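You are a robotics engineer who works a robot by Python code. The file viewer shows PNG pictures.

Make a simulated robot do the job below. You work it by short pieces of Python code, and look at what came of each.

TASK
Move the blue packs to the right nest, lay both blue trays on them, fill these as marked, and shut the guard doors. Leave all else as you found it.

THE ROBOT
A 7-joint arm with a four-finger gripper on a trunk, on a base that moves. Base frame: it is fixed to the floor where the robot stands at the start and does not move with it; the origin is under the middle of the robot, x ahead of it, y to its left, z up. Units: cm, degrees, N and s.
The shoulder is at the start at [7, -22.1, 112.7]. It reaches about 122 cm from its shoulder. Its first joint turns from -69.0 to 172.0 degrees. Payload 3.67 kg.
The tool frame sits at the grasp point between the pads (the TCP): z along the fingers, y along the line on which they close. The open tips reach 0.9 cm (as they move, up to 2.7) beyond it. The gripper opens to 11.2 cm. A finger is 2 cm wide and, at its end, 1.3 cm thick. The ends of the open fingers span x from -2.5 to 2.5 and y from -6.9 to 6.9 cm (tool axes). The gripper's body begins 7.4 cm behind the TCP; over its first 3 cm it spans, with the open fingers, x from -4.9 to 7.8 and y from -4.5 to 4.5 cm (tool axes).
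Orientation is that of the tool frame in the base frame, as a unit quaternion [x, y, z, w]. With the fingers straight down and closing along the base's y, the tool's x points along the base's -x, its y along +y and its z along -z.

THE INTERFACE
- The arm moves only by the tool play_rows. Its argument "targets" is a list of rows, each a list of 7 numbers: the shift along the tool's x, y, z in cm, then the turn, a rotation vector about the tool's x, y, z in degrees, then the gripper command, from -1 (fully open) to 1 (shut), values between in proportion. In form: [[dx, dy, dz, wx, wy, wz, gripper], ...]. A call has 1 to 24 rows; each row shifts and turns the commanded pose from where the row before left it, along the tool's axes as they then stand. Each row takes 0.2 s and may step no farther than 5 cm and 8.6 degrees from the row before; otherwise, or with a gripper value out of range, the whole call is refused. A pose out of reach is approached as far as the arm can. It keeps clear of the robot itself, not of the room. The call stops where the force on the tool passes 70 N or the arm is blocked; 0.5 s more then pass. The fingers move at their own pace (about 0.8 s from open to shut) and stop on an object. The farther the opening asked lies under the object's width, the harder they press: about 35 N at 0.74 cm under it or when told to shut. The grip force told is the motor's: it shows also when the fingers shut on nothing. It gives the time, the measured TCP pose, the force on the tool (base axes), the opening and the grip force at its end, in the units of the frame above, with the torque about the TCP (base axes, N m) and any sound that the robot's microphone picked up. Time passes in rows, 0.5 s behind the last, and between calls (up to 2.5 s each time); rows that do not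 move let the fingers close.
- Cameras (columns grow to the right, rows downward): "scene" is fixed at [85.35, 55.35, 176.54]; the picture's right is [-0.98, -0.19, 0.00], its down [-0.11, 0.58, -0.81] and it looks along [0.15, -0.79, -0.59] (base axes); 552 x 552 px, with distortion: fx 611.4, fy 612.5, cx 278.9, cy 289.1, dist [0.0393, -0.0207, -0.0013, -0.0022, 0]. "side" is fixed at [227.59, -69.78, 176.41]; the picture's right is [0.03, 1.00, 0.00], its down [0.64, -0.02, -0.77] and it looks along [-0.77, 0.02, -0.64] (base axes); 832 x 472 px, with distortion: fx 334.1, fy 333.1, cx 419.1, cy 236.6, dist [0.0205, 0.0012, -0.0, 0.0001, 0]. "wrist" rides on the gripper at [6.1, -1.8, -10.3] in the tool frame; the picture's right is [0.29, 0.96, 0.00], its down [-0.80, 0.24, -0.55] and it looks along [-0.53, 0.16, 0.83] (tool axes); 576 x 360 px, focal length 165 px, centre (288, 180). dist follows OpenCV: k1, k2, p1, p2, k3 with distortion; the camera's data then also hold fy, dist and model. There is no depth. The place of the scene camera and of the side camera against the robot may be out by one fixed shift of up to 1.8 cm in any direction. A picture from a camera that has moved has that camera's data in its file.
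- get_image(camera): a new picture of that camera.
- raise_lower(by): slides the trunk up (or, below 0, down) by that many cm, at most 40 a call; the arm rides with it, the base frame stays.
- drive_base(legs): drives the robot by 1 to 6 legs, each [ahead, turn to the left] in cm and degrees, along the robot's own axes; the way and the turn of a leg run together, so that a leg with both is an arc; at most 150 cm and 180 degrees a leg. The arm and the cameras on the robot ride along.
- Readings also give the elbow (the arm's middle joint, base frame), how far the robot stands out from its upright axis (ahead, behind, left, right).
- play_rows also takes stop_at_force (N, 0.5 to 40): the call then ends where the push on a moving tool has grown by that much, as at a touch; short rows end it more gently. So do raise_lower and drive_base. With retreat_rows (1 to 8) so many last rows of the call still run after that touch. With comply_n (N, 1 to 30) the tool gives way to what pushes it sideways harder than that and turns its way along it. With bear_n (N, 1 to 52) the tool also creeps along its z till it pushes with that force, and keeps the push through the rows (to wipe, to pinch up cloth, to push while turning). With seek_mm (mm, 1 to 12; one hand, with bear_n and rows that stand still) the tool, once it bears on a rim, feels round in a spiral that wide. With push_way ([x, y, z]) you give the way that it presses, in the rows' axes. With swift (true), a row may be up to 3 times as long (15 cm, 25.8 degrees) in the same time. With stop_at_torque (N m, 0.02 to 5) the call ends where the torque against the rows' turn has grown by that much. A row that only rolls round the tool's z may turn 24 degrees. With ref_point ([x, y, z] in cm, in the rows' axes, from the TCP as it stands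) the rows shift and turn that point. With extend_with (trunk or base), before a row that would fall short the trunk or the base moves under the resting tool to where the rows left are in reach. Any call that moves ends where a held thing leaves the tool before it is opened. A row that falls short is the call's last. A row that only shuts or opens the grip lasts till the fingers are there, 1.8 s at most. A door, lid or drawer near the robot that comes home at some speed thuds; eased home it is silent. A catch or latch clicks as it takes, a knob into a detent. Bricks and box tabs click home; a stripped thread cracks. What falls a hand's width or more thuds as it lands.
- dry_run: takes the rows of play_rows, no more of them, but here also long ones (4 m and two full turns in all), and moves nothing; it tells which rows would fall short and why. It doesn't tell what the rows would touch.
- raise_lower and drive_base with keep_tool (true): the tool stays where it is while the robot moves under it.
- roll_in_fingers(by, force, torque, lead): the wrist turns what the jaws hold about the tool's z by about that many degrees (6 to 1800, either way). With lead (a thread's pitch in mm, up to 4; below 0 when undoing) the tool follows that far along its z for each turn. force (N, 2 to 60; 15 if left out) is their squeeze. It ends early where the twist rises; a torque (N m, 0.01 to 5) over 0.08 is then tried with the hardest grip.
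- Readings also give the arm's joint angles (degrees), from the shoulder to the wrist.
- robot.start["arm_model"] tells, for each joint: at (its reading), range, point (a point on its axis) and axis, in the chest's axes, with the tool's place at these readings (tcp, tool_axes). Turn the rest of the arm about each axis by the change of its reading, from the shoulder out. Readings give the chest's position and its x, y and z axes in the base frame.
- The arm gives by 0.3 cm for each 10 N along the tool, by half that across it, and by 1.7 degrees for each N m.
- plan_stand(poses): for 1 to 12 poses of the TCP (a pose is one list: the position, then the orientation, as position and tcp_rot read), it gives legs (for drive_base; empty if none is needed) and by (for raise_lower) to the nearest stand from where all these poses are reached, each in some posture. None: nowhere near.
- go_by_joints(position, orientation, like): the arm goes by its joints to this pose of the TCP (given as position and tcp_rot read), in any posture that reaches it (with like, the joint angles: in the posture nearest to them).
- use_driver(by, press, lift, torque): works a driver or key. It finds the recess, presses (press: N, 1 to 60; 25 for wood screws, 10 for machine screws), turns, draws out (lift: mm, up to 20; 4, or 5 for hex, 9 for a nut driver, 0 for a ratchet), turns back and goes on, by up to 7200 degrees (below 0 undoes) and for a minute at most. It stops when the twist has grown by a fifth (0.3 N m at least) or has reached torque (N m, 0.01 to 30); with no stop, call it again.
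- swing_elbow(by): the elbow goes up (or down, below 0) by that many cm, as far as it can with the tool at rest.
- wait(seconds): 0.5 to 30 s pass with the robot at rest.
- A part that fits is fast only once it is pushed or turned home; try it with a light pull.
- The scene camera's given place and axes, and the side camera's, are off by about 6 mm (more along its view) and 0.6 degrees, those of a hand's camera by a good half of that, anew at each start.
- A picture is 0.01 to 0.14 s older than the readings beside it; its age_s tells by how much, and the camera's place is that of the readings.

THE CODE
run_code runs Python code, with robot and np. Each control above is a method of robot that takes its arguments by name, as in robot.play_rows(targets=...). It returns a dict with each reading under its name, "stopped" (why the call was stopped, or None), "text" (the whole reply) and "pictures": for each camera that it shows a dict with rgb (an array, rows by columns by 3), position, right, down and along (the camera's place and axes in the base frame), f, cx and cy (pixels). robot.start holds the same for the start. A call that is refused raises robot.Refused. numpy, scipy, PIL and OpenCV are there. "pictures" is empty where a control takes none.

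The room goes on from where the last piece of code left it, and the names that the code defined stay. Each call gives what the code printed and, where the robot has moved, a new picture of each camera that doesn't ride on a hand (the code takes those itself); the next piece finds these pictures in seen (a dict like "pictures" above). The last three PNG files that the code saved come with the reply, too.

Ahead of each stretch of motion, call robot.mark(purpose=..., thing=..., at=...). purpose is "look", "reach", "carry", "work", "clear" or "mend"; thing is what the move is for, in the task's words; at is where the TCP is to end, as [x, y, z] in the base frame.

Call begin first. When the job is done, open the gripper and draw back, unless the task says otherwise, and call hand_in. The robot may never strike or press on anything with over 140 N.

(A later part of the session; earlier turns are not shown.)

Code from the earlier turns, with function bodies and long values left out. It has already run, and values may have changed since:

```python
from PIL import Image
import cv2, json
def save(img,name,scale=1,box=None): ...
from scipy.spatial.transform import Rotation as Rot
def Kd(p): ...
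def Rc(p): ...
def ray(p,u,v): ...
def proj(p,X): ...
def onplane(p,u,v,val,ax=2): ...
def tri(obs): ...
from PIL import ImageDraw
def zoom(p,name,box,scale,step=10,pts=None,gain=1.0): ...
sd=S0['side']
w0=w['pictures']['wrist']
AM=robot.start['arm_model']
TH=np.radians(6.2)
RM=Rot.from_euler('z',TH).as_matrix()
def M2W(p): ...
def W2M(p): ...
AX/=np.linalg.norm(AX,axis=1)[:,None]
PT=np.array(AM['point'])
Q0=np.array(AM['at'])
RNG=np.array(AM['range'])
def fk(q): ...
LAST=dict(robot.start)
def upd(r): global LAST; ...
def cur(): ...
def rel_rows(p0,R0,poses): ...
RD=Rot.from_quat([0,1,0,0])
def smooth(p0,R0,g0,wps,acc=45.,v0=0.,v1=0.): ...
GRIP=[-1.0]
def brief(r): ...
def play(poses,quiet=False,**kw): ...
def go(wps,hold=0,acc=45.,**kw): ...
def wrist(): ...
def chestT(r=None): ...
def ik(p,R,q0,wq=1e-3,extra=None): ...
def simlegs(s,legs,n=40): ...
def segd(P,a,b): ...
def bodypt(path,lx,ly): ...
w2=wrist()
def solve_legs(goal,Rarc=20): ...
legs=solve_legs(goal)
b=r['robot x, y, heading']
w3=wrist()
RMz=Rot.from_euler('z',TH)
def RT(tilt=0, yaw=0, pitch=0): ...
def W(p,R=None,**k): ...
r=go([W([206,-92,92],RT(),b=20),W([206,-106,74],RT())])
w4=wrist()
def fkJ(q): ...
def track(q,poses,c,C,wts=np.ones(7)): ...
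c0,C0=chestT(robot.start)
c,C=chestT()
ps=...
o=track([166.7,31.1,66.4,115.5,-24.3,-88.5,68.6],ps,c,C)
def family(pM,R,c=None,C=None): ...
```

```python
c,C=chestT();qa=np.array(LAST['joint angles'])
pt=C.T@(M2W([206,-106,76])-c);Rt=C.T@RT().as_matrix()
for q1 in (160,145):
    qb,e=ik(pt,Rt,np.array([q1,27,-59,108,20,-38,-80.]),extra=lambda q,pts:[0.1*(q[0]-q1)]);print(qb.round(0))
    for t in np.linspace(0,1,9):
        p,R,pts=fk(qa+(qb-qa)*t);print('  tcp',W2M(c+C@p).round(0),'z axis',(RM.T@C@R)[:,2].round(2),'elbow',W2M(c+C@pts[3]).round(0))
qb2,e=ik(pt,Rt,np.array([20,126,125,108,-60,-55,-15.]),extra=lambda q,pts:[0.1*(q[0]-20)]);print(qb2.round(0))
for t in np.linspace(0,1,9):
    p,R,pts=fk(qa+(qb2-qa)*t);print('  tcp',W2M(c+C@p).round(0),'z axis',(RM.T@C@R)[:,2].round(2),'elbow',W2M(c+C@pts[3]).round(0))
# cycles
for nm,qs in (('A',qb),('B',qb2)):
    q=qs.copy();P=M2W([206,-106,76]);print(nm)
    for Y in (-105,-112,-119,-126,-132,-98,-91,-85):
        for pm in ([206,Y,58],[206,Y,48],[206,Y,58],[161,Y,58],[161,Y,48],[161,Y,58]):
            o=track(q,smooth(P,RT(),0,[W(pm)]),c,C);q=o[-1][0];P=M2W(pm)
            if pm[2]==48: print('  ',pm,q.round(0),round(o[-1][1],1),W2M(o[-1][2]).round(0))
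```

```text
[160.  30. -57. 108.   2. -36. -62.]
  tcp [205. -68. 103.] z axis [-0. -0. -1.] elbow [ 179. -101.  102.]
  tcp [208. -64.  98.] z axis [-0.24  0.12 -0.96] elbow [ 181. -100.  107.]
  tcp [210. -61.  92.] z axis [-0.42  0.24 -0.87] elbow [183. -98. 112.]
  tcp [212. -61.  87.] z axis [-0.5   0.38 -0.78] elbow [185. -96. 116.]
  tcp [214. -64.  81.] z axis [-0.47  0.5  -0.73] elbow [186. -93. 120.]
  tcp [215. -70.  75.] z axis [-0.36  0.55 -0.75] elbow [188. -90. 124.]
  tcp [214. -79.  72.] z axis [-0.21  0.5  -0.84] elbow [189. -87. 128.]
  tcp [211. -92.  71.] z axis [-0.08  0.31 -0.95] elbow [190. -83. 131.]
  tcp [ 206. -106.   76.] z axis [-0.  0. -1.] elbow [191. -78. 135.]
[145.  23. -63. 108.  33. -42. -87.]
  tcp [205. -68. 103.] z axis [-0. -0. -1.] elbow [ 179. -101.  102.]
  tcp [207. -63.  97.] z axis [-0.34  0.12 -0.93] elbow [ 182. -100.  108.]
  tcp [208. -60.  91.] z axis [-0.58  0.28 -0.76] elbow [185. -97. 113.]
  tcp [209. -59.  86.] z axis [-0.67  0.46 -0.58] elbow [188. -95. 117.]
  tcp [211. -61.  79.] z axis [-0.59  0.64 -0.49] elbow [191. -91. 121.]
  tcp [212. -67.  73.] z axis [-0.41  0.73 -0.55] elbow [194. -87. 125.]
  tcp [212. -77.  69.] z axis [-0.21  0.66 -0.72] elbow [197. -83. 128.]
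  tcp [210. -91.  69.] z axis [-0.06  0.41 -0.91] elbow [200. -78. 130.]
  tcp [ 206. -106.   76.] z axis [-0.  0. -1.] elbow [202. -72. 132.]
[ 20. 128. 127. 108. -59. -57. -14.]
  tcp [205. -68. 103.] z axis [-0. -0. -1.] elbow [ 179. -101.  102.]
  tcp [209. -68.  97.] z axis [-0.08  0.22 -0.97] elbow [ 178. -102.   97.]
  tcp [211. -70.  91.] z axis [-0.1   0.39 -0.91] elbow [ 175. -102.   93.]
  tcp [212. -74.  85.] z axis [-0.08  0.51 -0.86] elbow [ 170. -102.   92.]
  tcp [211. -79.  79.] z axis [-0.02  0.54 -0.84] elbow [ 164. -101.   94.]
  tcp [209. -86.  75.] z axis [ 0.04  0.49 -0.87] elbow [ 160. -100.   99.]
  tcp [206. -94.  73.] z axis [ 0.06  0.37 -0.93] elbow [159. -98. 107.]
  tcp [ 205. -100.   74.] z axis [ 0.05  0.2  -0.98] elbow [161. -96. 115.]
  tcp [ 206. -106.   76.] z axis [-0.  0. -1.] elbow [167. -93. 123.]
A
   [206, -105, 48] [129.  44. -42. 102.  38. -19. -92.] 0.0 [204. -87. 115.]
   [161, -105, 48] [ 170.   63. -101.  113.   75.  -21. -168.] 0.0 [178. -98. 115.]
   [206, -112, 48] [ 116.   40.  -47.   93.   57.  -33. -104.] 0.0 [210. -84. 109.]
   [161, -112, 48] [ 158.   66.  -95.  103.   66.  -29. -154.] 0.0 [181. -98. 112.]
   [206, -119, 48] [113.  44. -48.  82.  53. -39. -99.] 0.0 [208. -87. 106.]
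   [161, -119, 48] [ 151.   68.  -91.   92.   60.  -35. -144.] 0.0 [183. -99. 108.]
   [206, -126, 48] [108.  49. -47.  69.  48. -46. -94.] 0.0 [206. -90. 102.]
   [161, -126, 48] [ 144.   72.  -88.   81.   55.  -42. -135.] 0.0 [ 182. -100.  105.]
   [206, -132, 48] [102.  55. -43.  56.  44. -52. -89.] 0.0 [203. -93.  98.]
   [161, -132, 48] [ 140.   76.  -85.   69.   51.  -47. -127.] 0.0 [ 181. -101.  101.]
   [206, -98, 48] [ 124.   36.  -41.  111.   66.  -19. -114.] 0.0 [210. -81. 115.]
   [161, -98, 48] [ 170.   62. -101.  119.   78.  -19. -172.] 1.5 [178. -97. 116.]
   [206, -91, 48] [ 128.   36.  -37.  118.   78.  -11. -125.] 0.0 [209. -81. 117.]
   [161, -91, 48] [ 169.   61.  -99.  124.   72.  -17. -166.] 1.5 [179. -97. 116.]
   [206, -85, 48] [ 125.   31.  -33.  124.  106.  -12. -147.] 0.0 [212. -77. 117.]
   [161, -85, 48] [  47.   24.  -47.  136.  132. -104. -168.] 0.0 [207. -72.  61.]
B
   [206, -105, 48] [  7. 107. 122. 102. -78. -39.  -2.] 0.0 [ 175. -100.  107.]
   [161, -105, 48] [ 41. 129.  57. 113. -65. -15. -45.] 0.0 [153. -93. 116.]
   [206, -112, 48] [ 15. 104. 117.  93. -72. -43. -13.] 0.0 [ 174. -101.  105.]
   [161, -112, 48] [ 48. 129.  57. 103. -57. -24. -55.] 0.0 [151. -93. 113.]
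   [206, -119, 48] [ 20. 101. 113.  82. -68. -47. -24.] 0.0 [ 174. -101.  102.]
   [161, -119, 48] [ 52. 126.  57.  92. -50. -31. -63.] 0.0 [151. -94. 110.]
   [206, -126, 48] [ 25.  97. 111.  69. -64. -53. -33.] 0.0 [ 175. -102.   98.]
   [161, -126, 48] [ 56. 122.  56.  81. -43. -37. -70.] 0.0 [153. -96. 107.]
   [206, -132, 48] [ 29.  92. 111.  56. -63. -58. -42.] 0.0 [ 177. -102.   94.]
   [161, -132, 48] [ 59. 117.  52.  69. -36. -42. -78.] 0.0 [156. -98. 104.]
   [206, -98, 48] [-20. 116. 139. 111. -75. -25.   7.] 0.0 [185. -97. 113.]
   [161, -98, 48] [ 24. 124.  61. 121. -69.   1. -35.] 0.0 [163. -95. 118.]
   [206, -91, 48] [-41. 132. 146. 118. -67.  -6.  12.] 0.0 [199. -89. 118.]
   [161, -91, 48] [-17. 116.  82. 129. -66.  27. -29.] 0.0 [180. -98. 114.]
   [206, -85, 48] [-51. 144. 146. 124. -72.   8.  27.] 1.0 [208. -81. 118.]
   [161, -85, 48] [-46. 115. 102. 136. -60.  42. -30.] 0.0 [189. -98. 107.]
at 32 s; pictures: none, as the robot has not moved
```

```python
def ortho(p,z,box,res=0.05,name=None,step=2,gain=1.0,marks=None):
    # top view in M: columns = X decreasing to the right (as seen from the front), rows = Y increasing downward
    X0,X1,Y0,Y1=box
    xs=np.arange(X1,X0,-res);ys=np.arange(Y0,Y1,res);XX,YY=np.meshgrid(xs,ys)
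    P=np.stack([XX,YY,np.full_like(XX,z)],-1).reshape(-1,3)@RM.T
    c=(P-np.array(p['position']))@Rc(p).T;n=c[:,:2]/np.maximum(c[:,2:],1e-3)
    K,d=Kd(p);r2=(n**2).sum(1);k=1+d[0]*r2+d[1]*r2**2
    xd=n[:,0]*k+2*d[2]*n[:,0]*n[:,1]+d[3]*(r2+2*n[:,0]**2);yd=n[:,1]*k+d[2]*(r2+2*n[:,1]**2)+2*d[3]*n[:,0]*n[:,1]
    u=(K[0,0]*xd+K[0,2]).reshape(XX.shape).astype(np.float32);v=(K[1,1]*yd+K[1,2]).reshape(XX.shape).astype(np.float32)
    a=cv2.remap(p['rgb'],u,v,cv2.INTER_CUBIC)
    if name:
        b=(255*(a/255.)**(1/gain)).astype(np.uint8)
        im=Image.fromarray(b);dr=ImageDraw.Draw(im)
        for X in np.arange(np.ceil(X0/step)*step,X1,step):
            x=(X1-X)/res;dr.line([x,0,x,8],fill=(255,0,255));dr.text((x-8,9),'%g'%X,fill=(255,0,255))
        for Y in np.arange(np.ceil(Y0/step)*step,Y1,step):
            y=(Y-Y0)/res;dr.line([0,y,8,y],fill=(255,0,255));dr.text((10,y-5),'%g'%Y,fill=(255,0,255))
        for X,Y in (marks or []):
            x=(X1-X)/res;y=(Y-Y0)/res;dr.ellipse([x-2,y-2,x+2,y+2],fill=(0,255,255))
        im.save(name)
    return a,xs,ys
print(W2M(w4['position']))
ortho(w4,48,(186,226,-142,-66),0.07,'a.png')
zoom(w4,'b.png',(140,0,310,145),8)
print('plate top',[W2M(onplane(w4,*uv,69.2)).round(1) for uv in [(249,20),(234.5,134)]])
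print(W2M(tri([(w4,234.5,134),(w3,125,82)])[0]))
```

```text
[199.03169726 -69.6526962  112.88      ]
plate top [array([193.4, -79.3,  69.2]), array([216.7, -79.1,  69.2])]
[217.24565313 -79.30625572  68.18      ]
at 32 s; pictures: a.png, b.png
```

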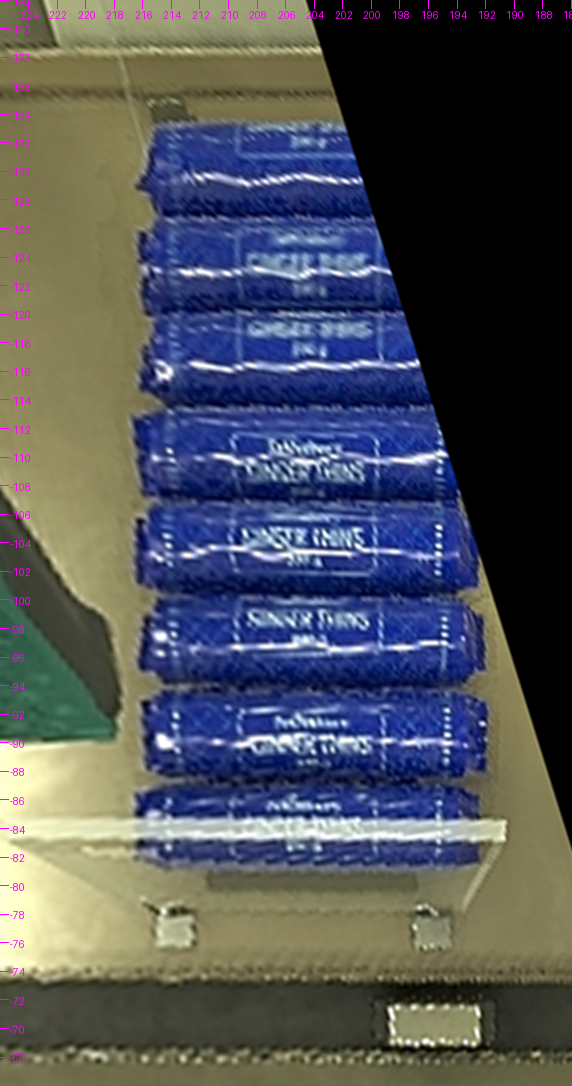

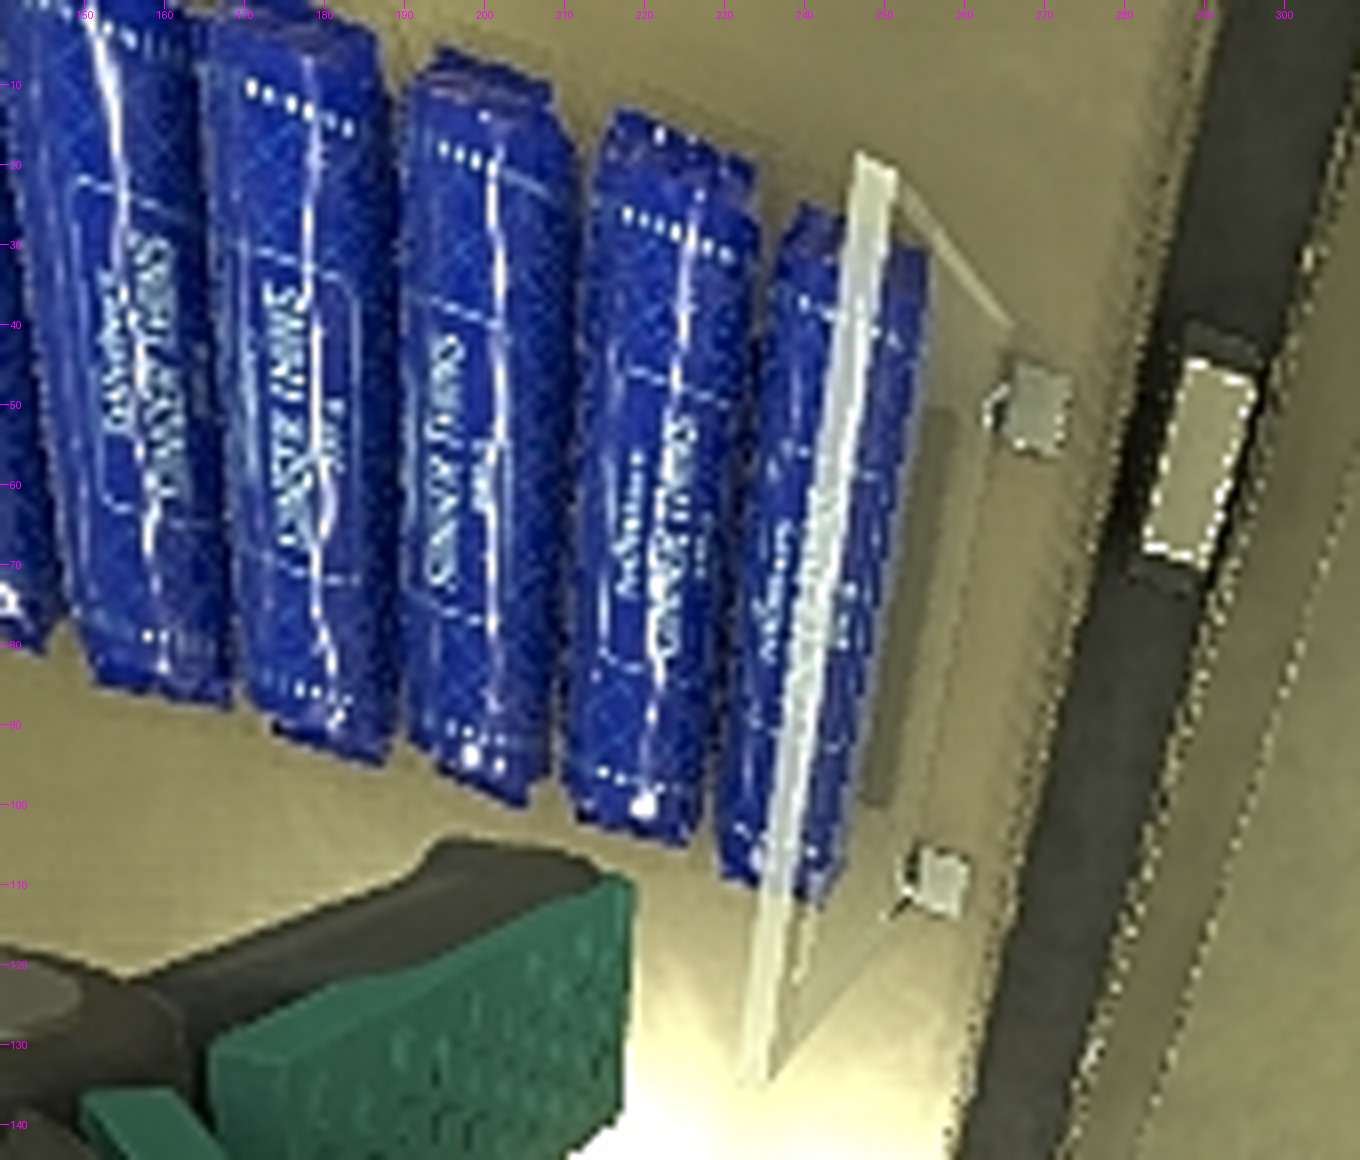

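```python
def toolcam(p,r=None):
    r=r or LAST
    P=np.array(r['position']);R=Rot.from_quat(r['tcp_rot']).inv()
    q=dict(p);q['position']=R.apply(np.array(p['position'])-P)
    for k in('right','down','along'): q[k]=R.apply(np.array(p[k]))
    return q
tc=toolcam(w4);print({k:np.round(v,3) for k,v in tc.items() if k!='rgb'})
def slice_tool(tc,x,name,yr=(-11,11),zr=(-8,3.5),res=0.015,gain=1.8):
    ys=np.arange(*yr,res);zs=np.arange(*zr,res);YY,ZZ=np.meshgrid(ys,zs)
    P=np.stack([np.full_like(YY,x),YY,ZZ],-1).reshape(-1,3)
    c=(P-tc['position'])@Rc(tc).T;n=c[:,:2]/np.maximum(c[:,2:],1e-3)
    u=(tc['f']*n[:,0]+tc['cx']).reshape(YY.shape).astype(np.float32);v=(tc['f']*n[:,1]+tc['cy']).reshape(YY.shape).astype(np.float32)
    a=cv2.remap(tc['rgb'],u,v,cv2.INTER_CUBIC);a=(255*(a/255.)**(1/gain)).astype(np.uint8)
    im=Image.fromarray(a);d=ImageDraw.Draw(im)
    for y in range(int(yr[0]),int(yr[1])+1):
        for z in range(int(zr[0]),int(zr[1])+1):
            a_,b_=(y-yr[0])/res,(z-zr[0])/res;d.ellipse([a_-1.5,b_-1.5,a_+1.5,b_+1.5],fill=(255,0,255))
            if z==int(zr[0]): d.text((a_,2),str(y),fill=(255,0,255))
            if y==int(yr[0]): d.text((2,b_),str(z),fill=(255,0,255))
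    im.save(name)
slice_tool(toolcam(w2,dict(position=[129.86,47.37,119.35],tcp_rot=[0.553,0.833,0,0])),2.4,'a.png')
zoom(w2,'b.png',(90,90,240,250),7,gain=1.6)
zoom(w2,'c.png',(335,145,480,280),7,gain=1.6)
```

```text
{'position': array([  6.333,  -1.845, -10.265]), 'right': array([0.285, 0.958, 0.   ]), 'down': array([-0.798,  0.238, -0.554]), 'along': array([-0.531,  0.158,  0.833]), 'f': np.float64(165.4), 'cx': np.float64(288.0), 'cy': np.float64(180.0), 'age_s': np.float64(0.024)}
at 32 s; pictures: a.png, b.png, c.png
```

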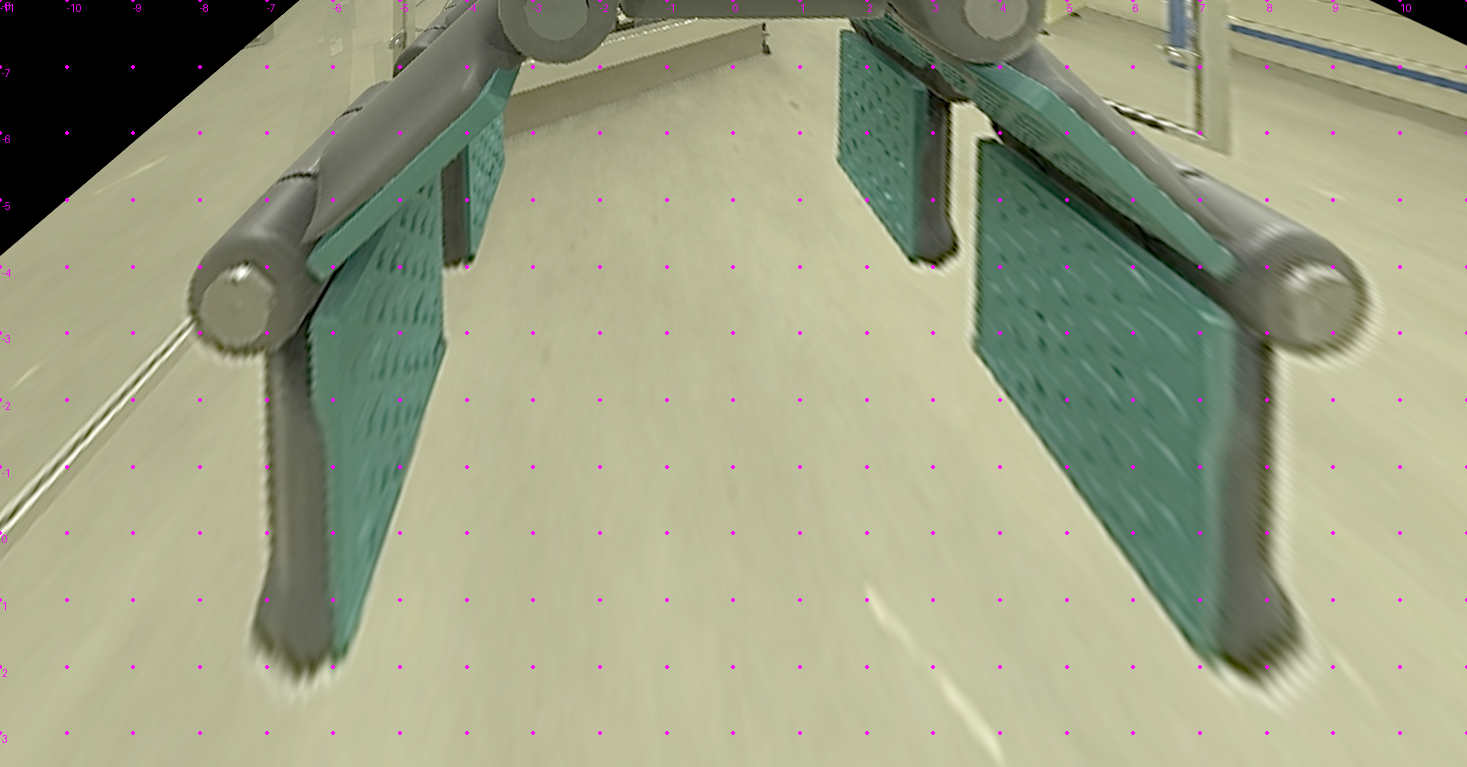

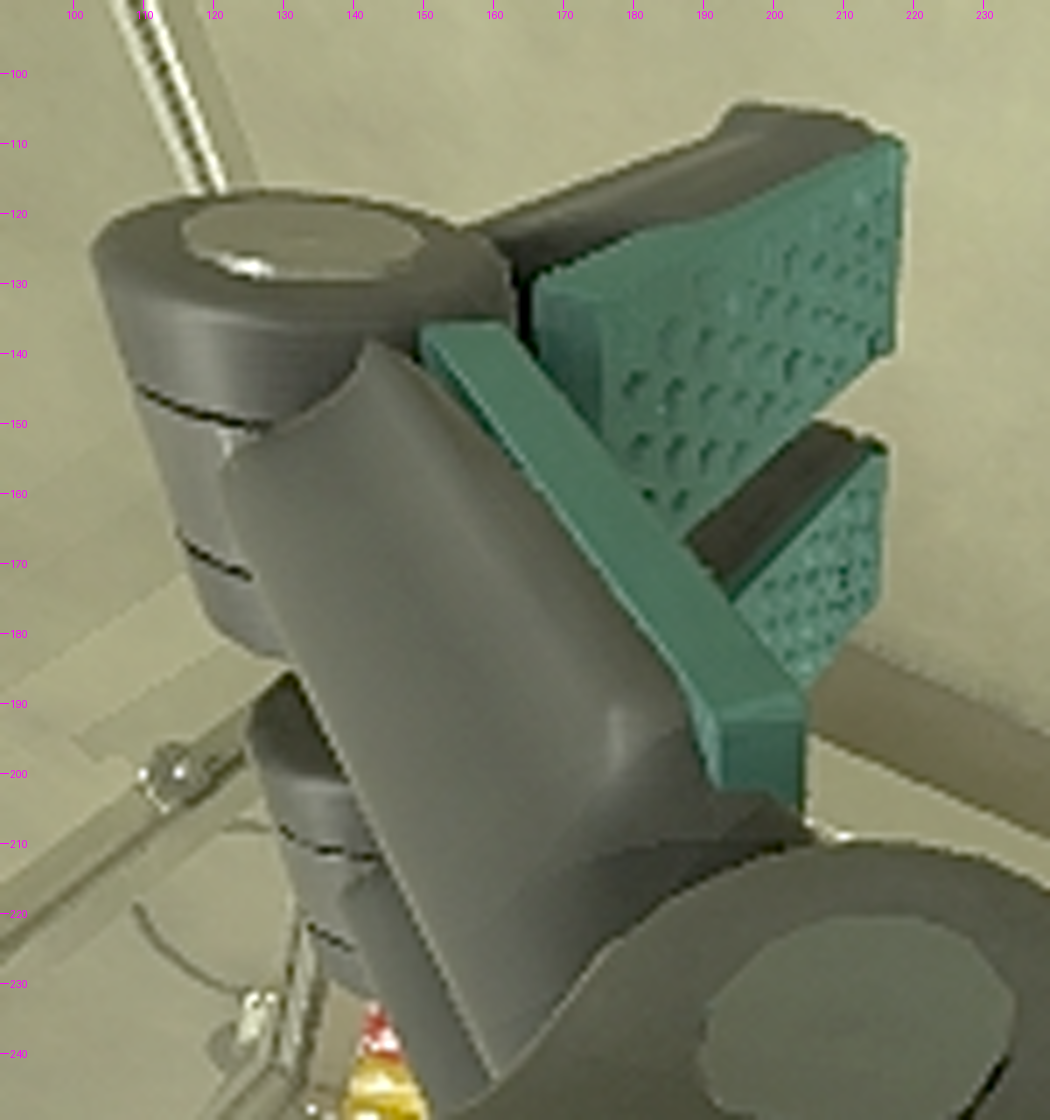

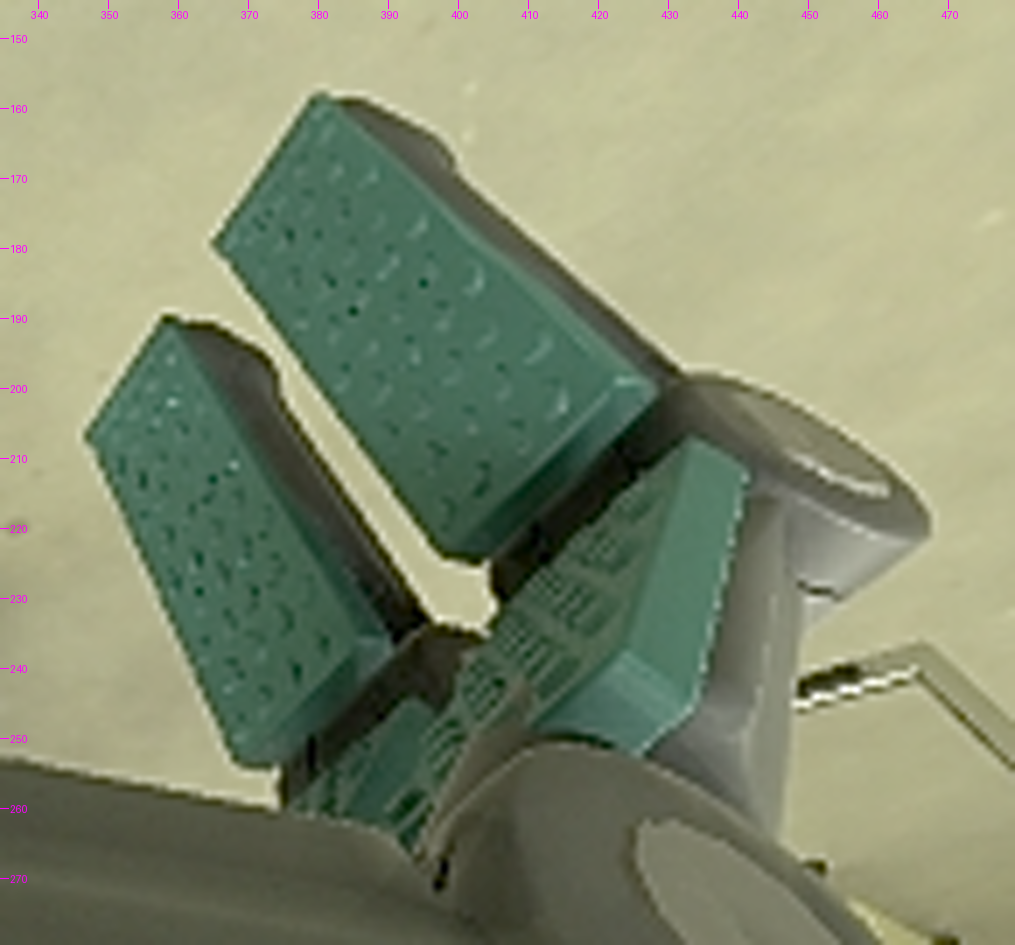

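```python
def sliceX(p,X,Yr,zr,res=0.05,gain=1.8):
    ys=np.arange(*Yr,res);zs=np.arange(zr[1],zr[0],-res);YY,ZZ=np.meshgrid(ys,zs)
    P=np.stack([np.full_like(YY,X),YY,ZZ],-1).reshape(-1,3)@RM.T
    uv=proj(p,P) if len(P)<1000 else projfast(p,P)
    a=cv2.remap(p['rgb'],uv[:,0].reshape(YY.shape).astype(np.float32),uv[:,1].reshape(YY.shape).astype(np.float32),cv2.INTER_CUBIC)
    a=(255*(a/255.)**(1/gain)).astype(np.uint8);im=Image.fromarray(a);d=ImageDraw.Draw(im)
    for y in range(int(np.ceil(Yr[0])),int(Yr[1])+1):
        for z in range(int(np.ceil(zr[0])),int(zr[1])+1):
            a_,b_=(y-Yr[0])/res,(zr[1]-z)/res;d.ellipse([a_-1,b_-1,a_+1,b_+1],fill=(255,0,255))
            if z==int(zr[1]) and y%2==0: d.text((a_-8,2),str(y),fill=(255,0,255))
            if y==int(np.ceil(Yr[0])): d.text((2,b_-5),str(z),fill=(255,0,255))
    return np.array(im)
def projfast(p,P):
    c=(P-np.array(p['position']))@Rc(p).T;n=c[:,:2]/np.maximum(c[:,2:],1e-3)
    K,d=Kd(p);r2=(n**2).sum(1);k=1+d[0]*r2+d[1]*r2**2
    xd=n[:,0]*k+2*d[2]*n[:,0]*n[:,1]+d[3]*(r2+2*n[:,0]**2);yd=n[:,1]*k+d[2]*(r2+2*n[:,1]**2)+2*d[3]*n[:,0]*n[:,1]
    return np.c_[K[0,0]*xd+K[0,2],K[1,1]*yd+K[1,2]]
ims=[sliceX(sd,153.5,(-140,-77),(40,52),0.04),sliceX(sd,169.1,(-140,-77),(40,52),0.04),sliceX(sd,123.7,(-143,-80),(41,53),0.04),sliceX(sd,141.3,(-143,-80),(41,53),0.04)]
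Image.fromarray(np.vstack(ims)).save('a.png')
RNG=np.array(AM['range']);RNG[0,1]=167
def chest_for(X,Y,hM,z):
    return M2W([X,Y,z]),Rot.from_euler('z',hM+6.2,degrees=True).as_matrix()
for hM in (-30,-45):
    q=np.array(LAST['joint angles']);P,R=cur()
    for h in np.linspace(1.8,hM,15):
        c,C=chest_for(165.9,-28.1,h,94.6);o=track(q,[(P,R,0)],c,C);q=o[-1][0]
    print(hM,'after turn',q.round(0),W2M(o[-1][2]).round(0))
    o=track(q,smooth(P,R,0,[W([205,-92,88],RT(),b=20),W([205,-104,70])]),c,C);q=o[-1][0];P=M2W([205,-104,70]);R=RT()
    print('  above',q.round(0),max(x[1] for x in o).round(1),W2M(o[-1][2]).round(0))
    for Ya,ta,Yb,tb in ((-104,0,-131,-20),(-111,-20,-124,-20),(-117,-20,-117,-20),(-124,-20,-111,-20),(-131,-20,-84,20),(-97,20,-91,20),(-91,20,-97,20),(-84,20,-104,0)):
        for pm,t in (([205,Ya,58],ta),([205,Ya,49],ta),([205,Ya,58],ta),([161,Yb,58],tb),([161,Yb,49],tb),([161,Yb,58],tb)):
            o=track(q,smooth(P,R,0,[W(pm,RT(t))]),c,C);q=o[-1][0];P=M2W(pm);R=RT(t)
            if pm[2]==49: print('  ',pm,t,q.round(0),round(o[-1][1],1),W2M(o[-1][2]).round(0))
```

```text
-30 after turn [145.  45.  63. 120. -51. -86.  34.] [164. -93. 126.]
  above [122.  63.  46. 101. -79. -72.   1.] 0.0 [ 159. -102.  106.]
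   [205, -104, 49] 0 [104.  57.  42.  95. -84. -54.   3.] 0.0 [ 166. -102.   99.]
   [161, -131, 49] -20 [ 127.  105.   36.   89. -116.  -60.  -34.] 0.0 [129. -91.  85.]
   [205, -111, 49] -20 [ 104.   55.   40.   95. -108.  -55.   19.] 0.0 [ 167. -102.  100.]
   [161, -124, 49] -20 [ 127.  113.   40.  100. -124.  -66.  -30.] 0.0 [125. -86.  81.]
   [205, -117, 49] -20 [ 104.   54.   38.   87. -103.  -51.   11.] 0.0 [ 168. -102.  100.]
   [161, -117, 49] -20 [ 126.  120.   42.  110. -130.  -72.  -27.] 0.0 [122. -82.  78.]
   [205, -124, 49] -20 [103.  53.  37.  77. -95. -48.   0.] 0.0 [ 170. -102.   99.]
   [161, -111, 49] -20 [ 126.  126.   42.  118. -134.  -76.  -25.] 0.0 [121. -78.  76.]
   [205, -131, 49] -20 [ 99.  50.  37.  64. -84. -46. -13.] 0.0 [ 172. -102.   97.]
   [161, -84, 49] 20 [ 122.  133.   41.  132. -104.  -94.  -21.] 0.0 [117. -71.  75.]
   [205, -97, 49] 20 [107.  53.  34.  94. -53. -50. -16.] 0.0 [ 169. -102.  102.]
   [161, -91, 49] 20 [ 127.  131.   41.  124. -102.  -98.  -26.] 0.0 [120. -74.  73.]
   [205, -91, 49] 20 [109.  52.  33. 101. -56. -46.  -9.] 0.0 [ 170. -102.  103.]
   [161, -97, 49] 20 [ 130.  128.   41.  116. -100.  -98.  -30.] 0.0 [121. -77.  73.]
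   [205, -84, 49] 20 [110.  49.  32. 108. -61. -41.   1.] 0.0 [ 172. -101.  104.]
   [161, -104, 49] 0 [150.  54. -43. 118. -68. -10. -26.] 0.0 [154. -97. 118.]
-45 after turn [139.  30.  70. 113. -49. -82.  26.] [162. -87. 129.]
  above [113.  41.  53.  93. -73. -69.  -2.] 0.0 [160. -99. 109.]
   [205, -104, 49] 0 [ 98.  37.  49.  86. -80. -55.  -1.] 0.0 [ 165. -100.   98.]
   [161, -131, 49] -20 [ 109.   73.   35.   85. -102.  -43.  -24.] 0.0 [133. -96.  97.]
   [205, -111, 49] -20 [  99.   35.   46.   86. -103.  -54.   14.] 0.0 [167. -99.  99.]
   [161, -124, 49] -20 [ 115.   78.   31.   96. -112.  -47.  -15.] 0.0 [129. -94.  97.]
   [205, -117, 49] -20 [ 98.  34.  45.  78. -98. -52.   6.] 0.0 [167. -99.  98.]
   [161, -117, 49] -20 [ 121.   83.   26.  106. -120.  -52.   -8.] 0.0 [125. -91.  96.]
   [205, -124, 49] -20 [ 95.  33.  45.  67. -90. -50.  -6.] 0.0 [169. -99.  96.]
   [161, -111, 49] -20 [ 129.   87.   19.  114. -126.  -57.   -3.] 0.0 [122. -89.  94.]
   [205, -131, 49] -20 [ 92.  30.  46.  52. -81. -50. -19.] 0.0 [171. -98.  93.]
   [161, -84, 49] 20 [125.  96.  23. 129. -93. -70. -13.] 0.0 [118. -85.  90.]
   [205, -97, 49] 20 [ 97.  36.  48.  85. -54. -57. -16.] 0.0 [ 166. -100.   98.]
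   [161, -91, 49] 20 [127.  92.  22. 121. -87. -69. -20.] 0.0 [120. -87.  92.]
   [205, -91, 49] 20 [ 99.  35.  46.  92. -56. -52.  -9.] 0.0 [167. -99.  99.]
   [161, -97, 49] 20 [127.  86.  21. 113. -81. -67. -26.] 0.0 [123. -89.  95.]
   [205, -84, 49] 20 [101.  32.  44. 100. -59. -47.  -1.] 0.0 [169. -99. 101.]
   [161, -104, 49] 0 [ 158.  100.    1.  114. -108.  -75.  -20.] 0.0 [119. -85.  85.]
at 32 s; pictures: a.png
```

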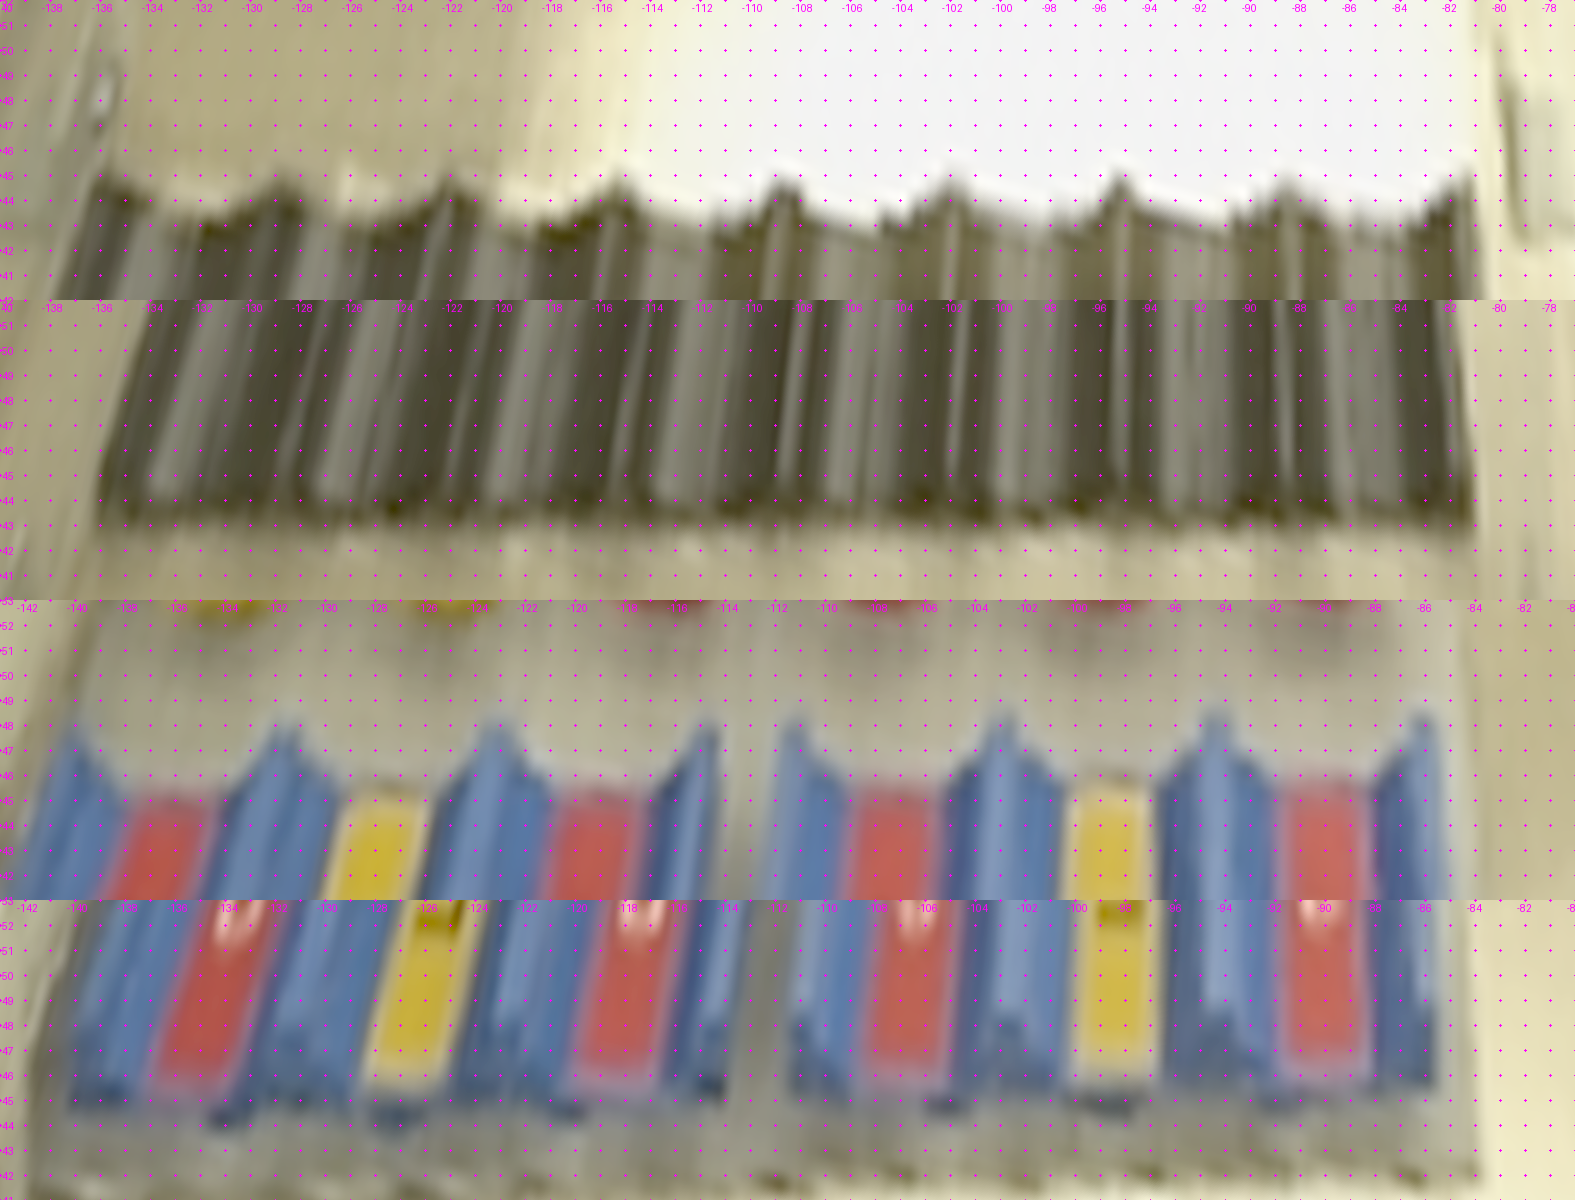

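```python
robot.mark(purpose='mend',thing='arm posture for the blue packs',at=LAST['position'])
r=upd(robot.drive_base(legs=[[0,-45]],keep_tool=True));brief(r);print(r['stands out'])
def check(wps,acc=45.):
    p0,R0=cur();poses=smooth(p0,R0,GRIP[0],wps,acc=acc);c,C=chestT()
    o=track(LAST['joint angles'],poses,c,C)
    print('model: n',len(poses),'q',o[-1][0].round(0),'err',round(max(x[1] for x in o),1),'elbow',W2M(o[-1][2]).round(0),'min z',round(min(x[2][2] for x in o)))
    idx=np.unique(np.linspace(0,len(poses)-1,min(24,len(poses))).round().astype(int))
    t=robot.dry_run(targets=rel_rows(p0,R0,[poses[i] for i in idx]))['text'];print('dry:',t)
    return t.startswith('every row')
check([W([205,-92,88],RT(),b=20),W([205,-104,68])])
```

```text
t 39.5 stop None | W [211.24 -45.29 102.5 ] M [205.11 -67.84 102.5 ] F [-0.4, -0.1, -0.4] Mo [-0.01, -0.04, -0.03] gap 11.2 gf 0.1
   q [142.1, 30.8, 65.8, 114.0, -47.4, -80.1, 25.8] elbowM [161. -87. 131.] base [167.73, -9.83, -37.2] chest z 94.88 
[62.8, 28.0, 30.0, 54.8]
model: n 14 q [114.  42.  48.  93. -72. -65.  -3.] err 0.0 elbow [161. -99. 109.] min z 109
dry: every row is in reach
at 40 s; pictures: scene, side
```

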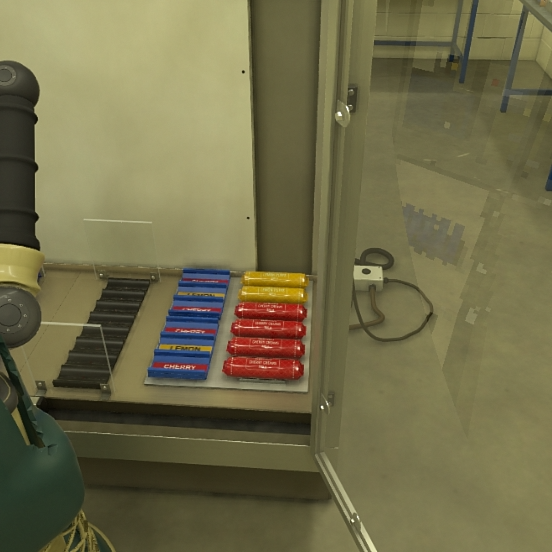

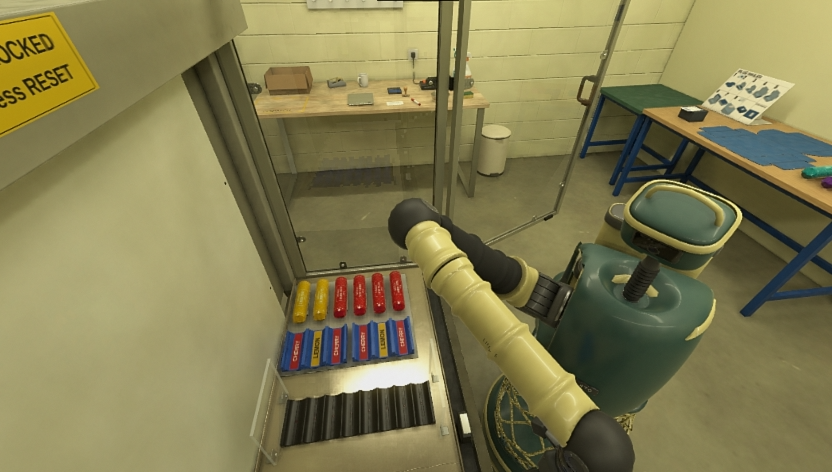

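```python
def gcmd(gap): return float(np.clip(1-gap/5.6,-1,1))
robot.mark(purpose='reach',thing='blue pack (middle of the row)',at=list(M2W([204,-104,64])))
r=go([W([205,-93,86],RT(),b=20,g=gcmd(9)),W([204,-104,64],g=gcmd(6.2))])
w5=wrist();s5=dict(LAST);save(w5['rgb'],'a.png',3)
ortho(w5,47,(188,222,-138,-76),0.05,'b.png')
```

```text
t 43.2 stop None | W [213.85 -81.42  64.14] M [ 203.81 -104.04   64.14] F [-0.3, -0.8, 0.3] Mo [0.0, 0.02, 0.01] gap 6.15 gf 0.1
   q [112.0, 42.0, 47.0, 93.8, -73.7, -62.4, -1.8] elbowM [161. -99. 108.] base [167.73, -9.83, -37.2] chest z 94.97 {"joints allow a turn about the tool's z of": [260.0, -170.0]}
at 43 s; pictures: scene, side, a.png, b.png
```

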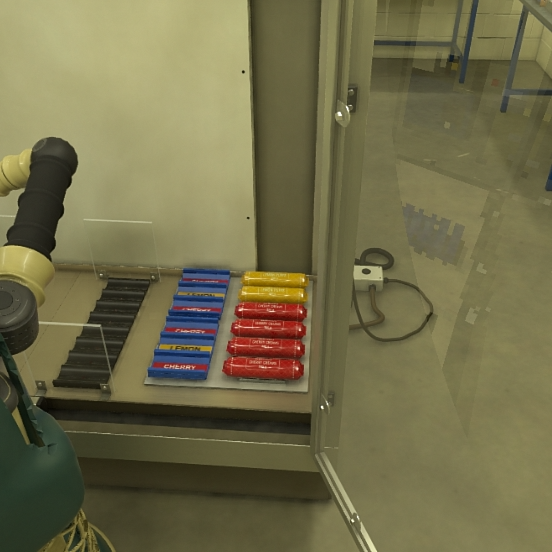

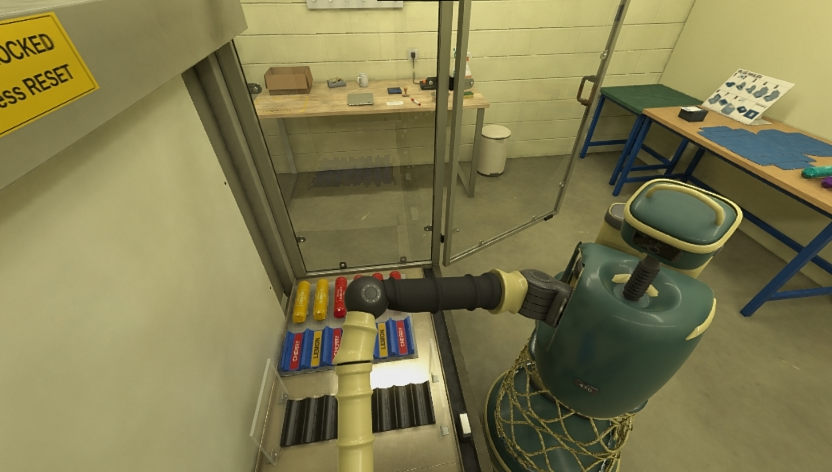

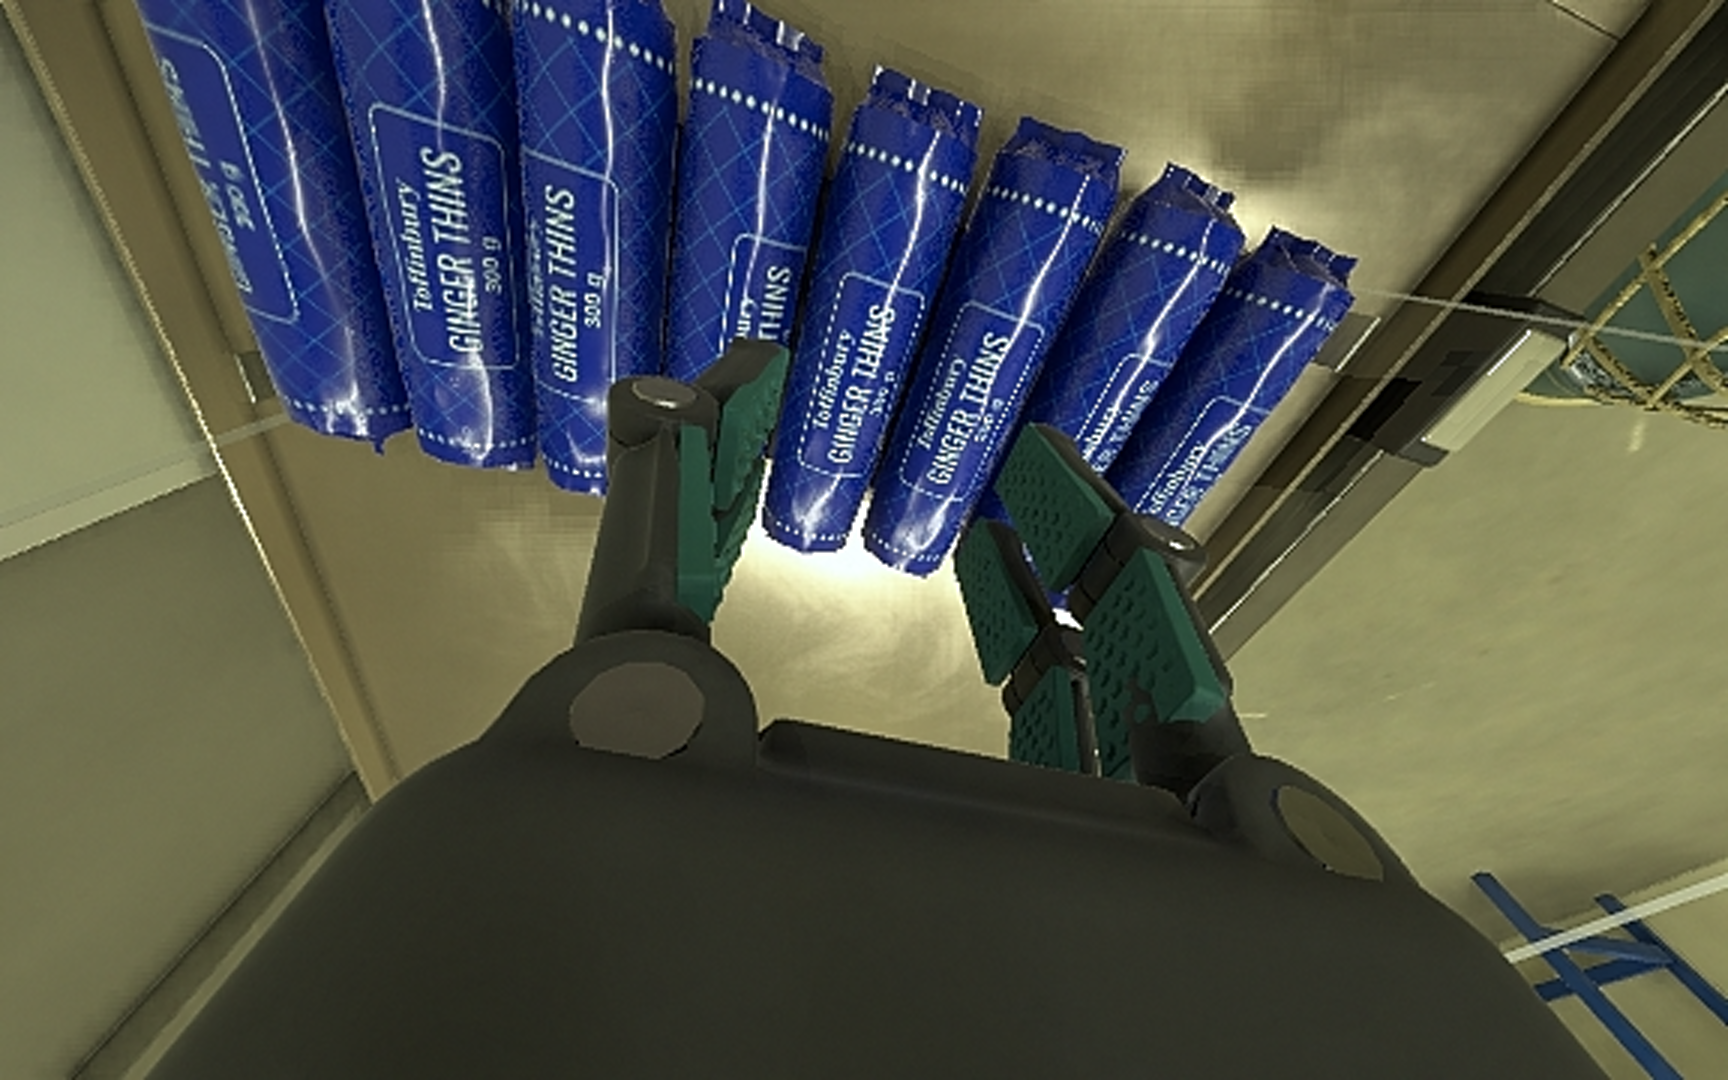

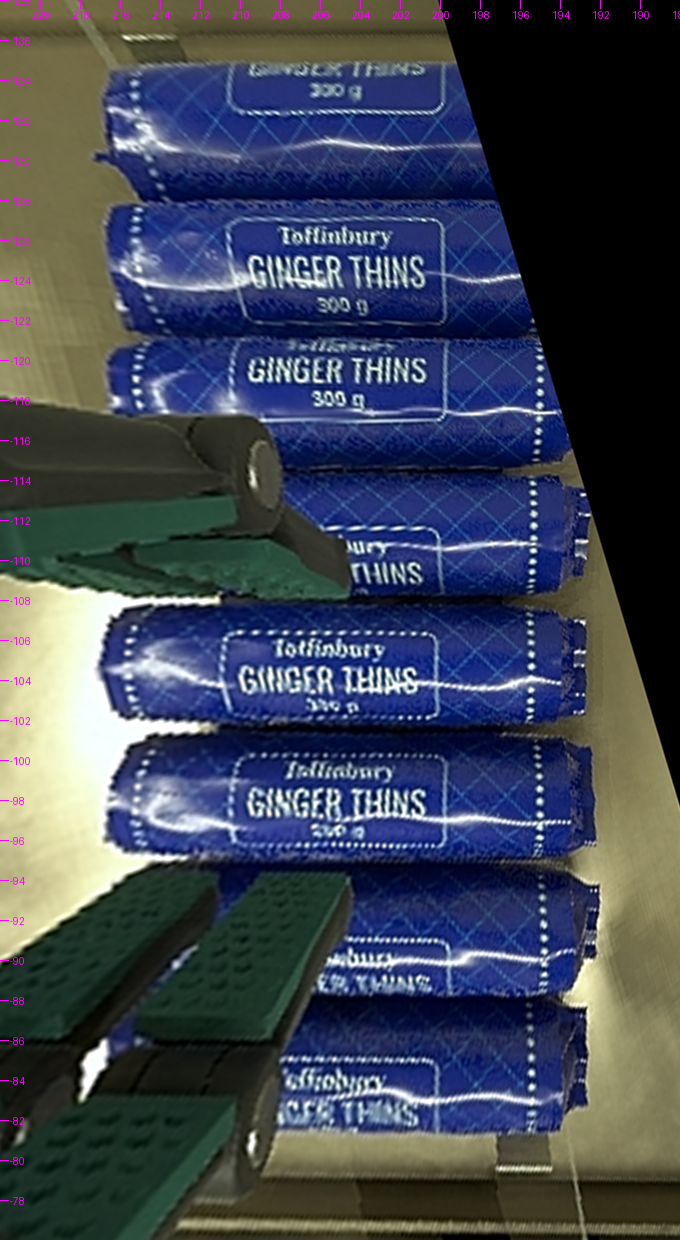

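```python
zoom(w5,'a.png',(225,100,285,200),10,step=5,gain=1.8)
zoom(w5,'b.png',(305,130,375,235),10,step=5,gain=1.8)
for ww,ss in ((w0,robot.start),(w5,s5)):
    t=toolcam(ww,ss);print(np.round(t['position'],2),np.round(t['right'],4),np.round(t['along'],4))
print(w5['position'],s5['position'],s5['tcp_rot'])
```

```text
[  6.03  -1.99 -10.3 ] [0.2875 0.9577 0.0031] [-0.5309  0.1566  0.8328]
[  6.11  -2.02 -10.26] [ 2.87e-01  9.58e-01 -3.00e-04] [-0.53    0.1592  0.8329]
[208.03 -84.09  74.42] [213.85, -81.42, 64.14] [-0.054, 0.999, 0.0, -0.002]
at 43 s; pictures: a.png, b.png
```

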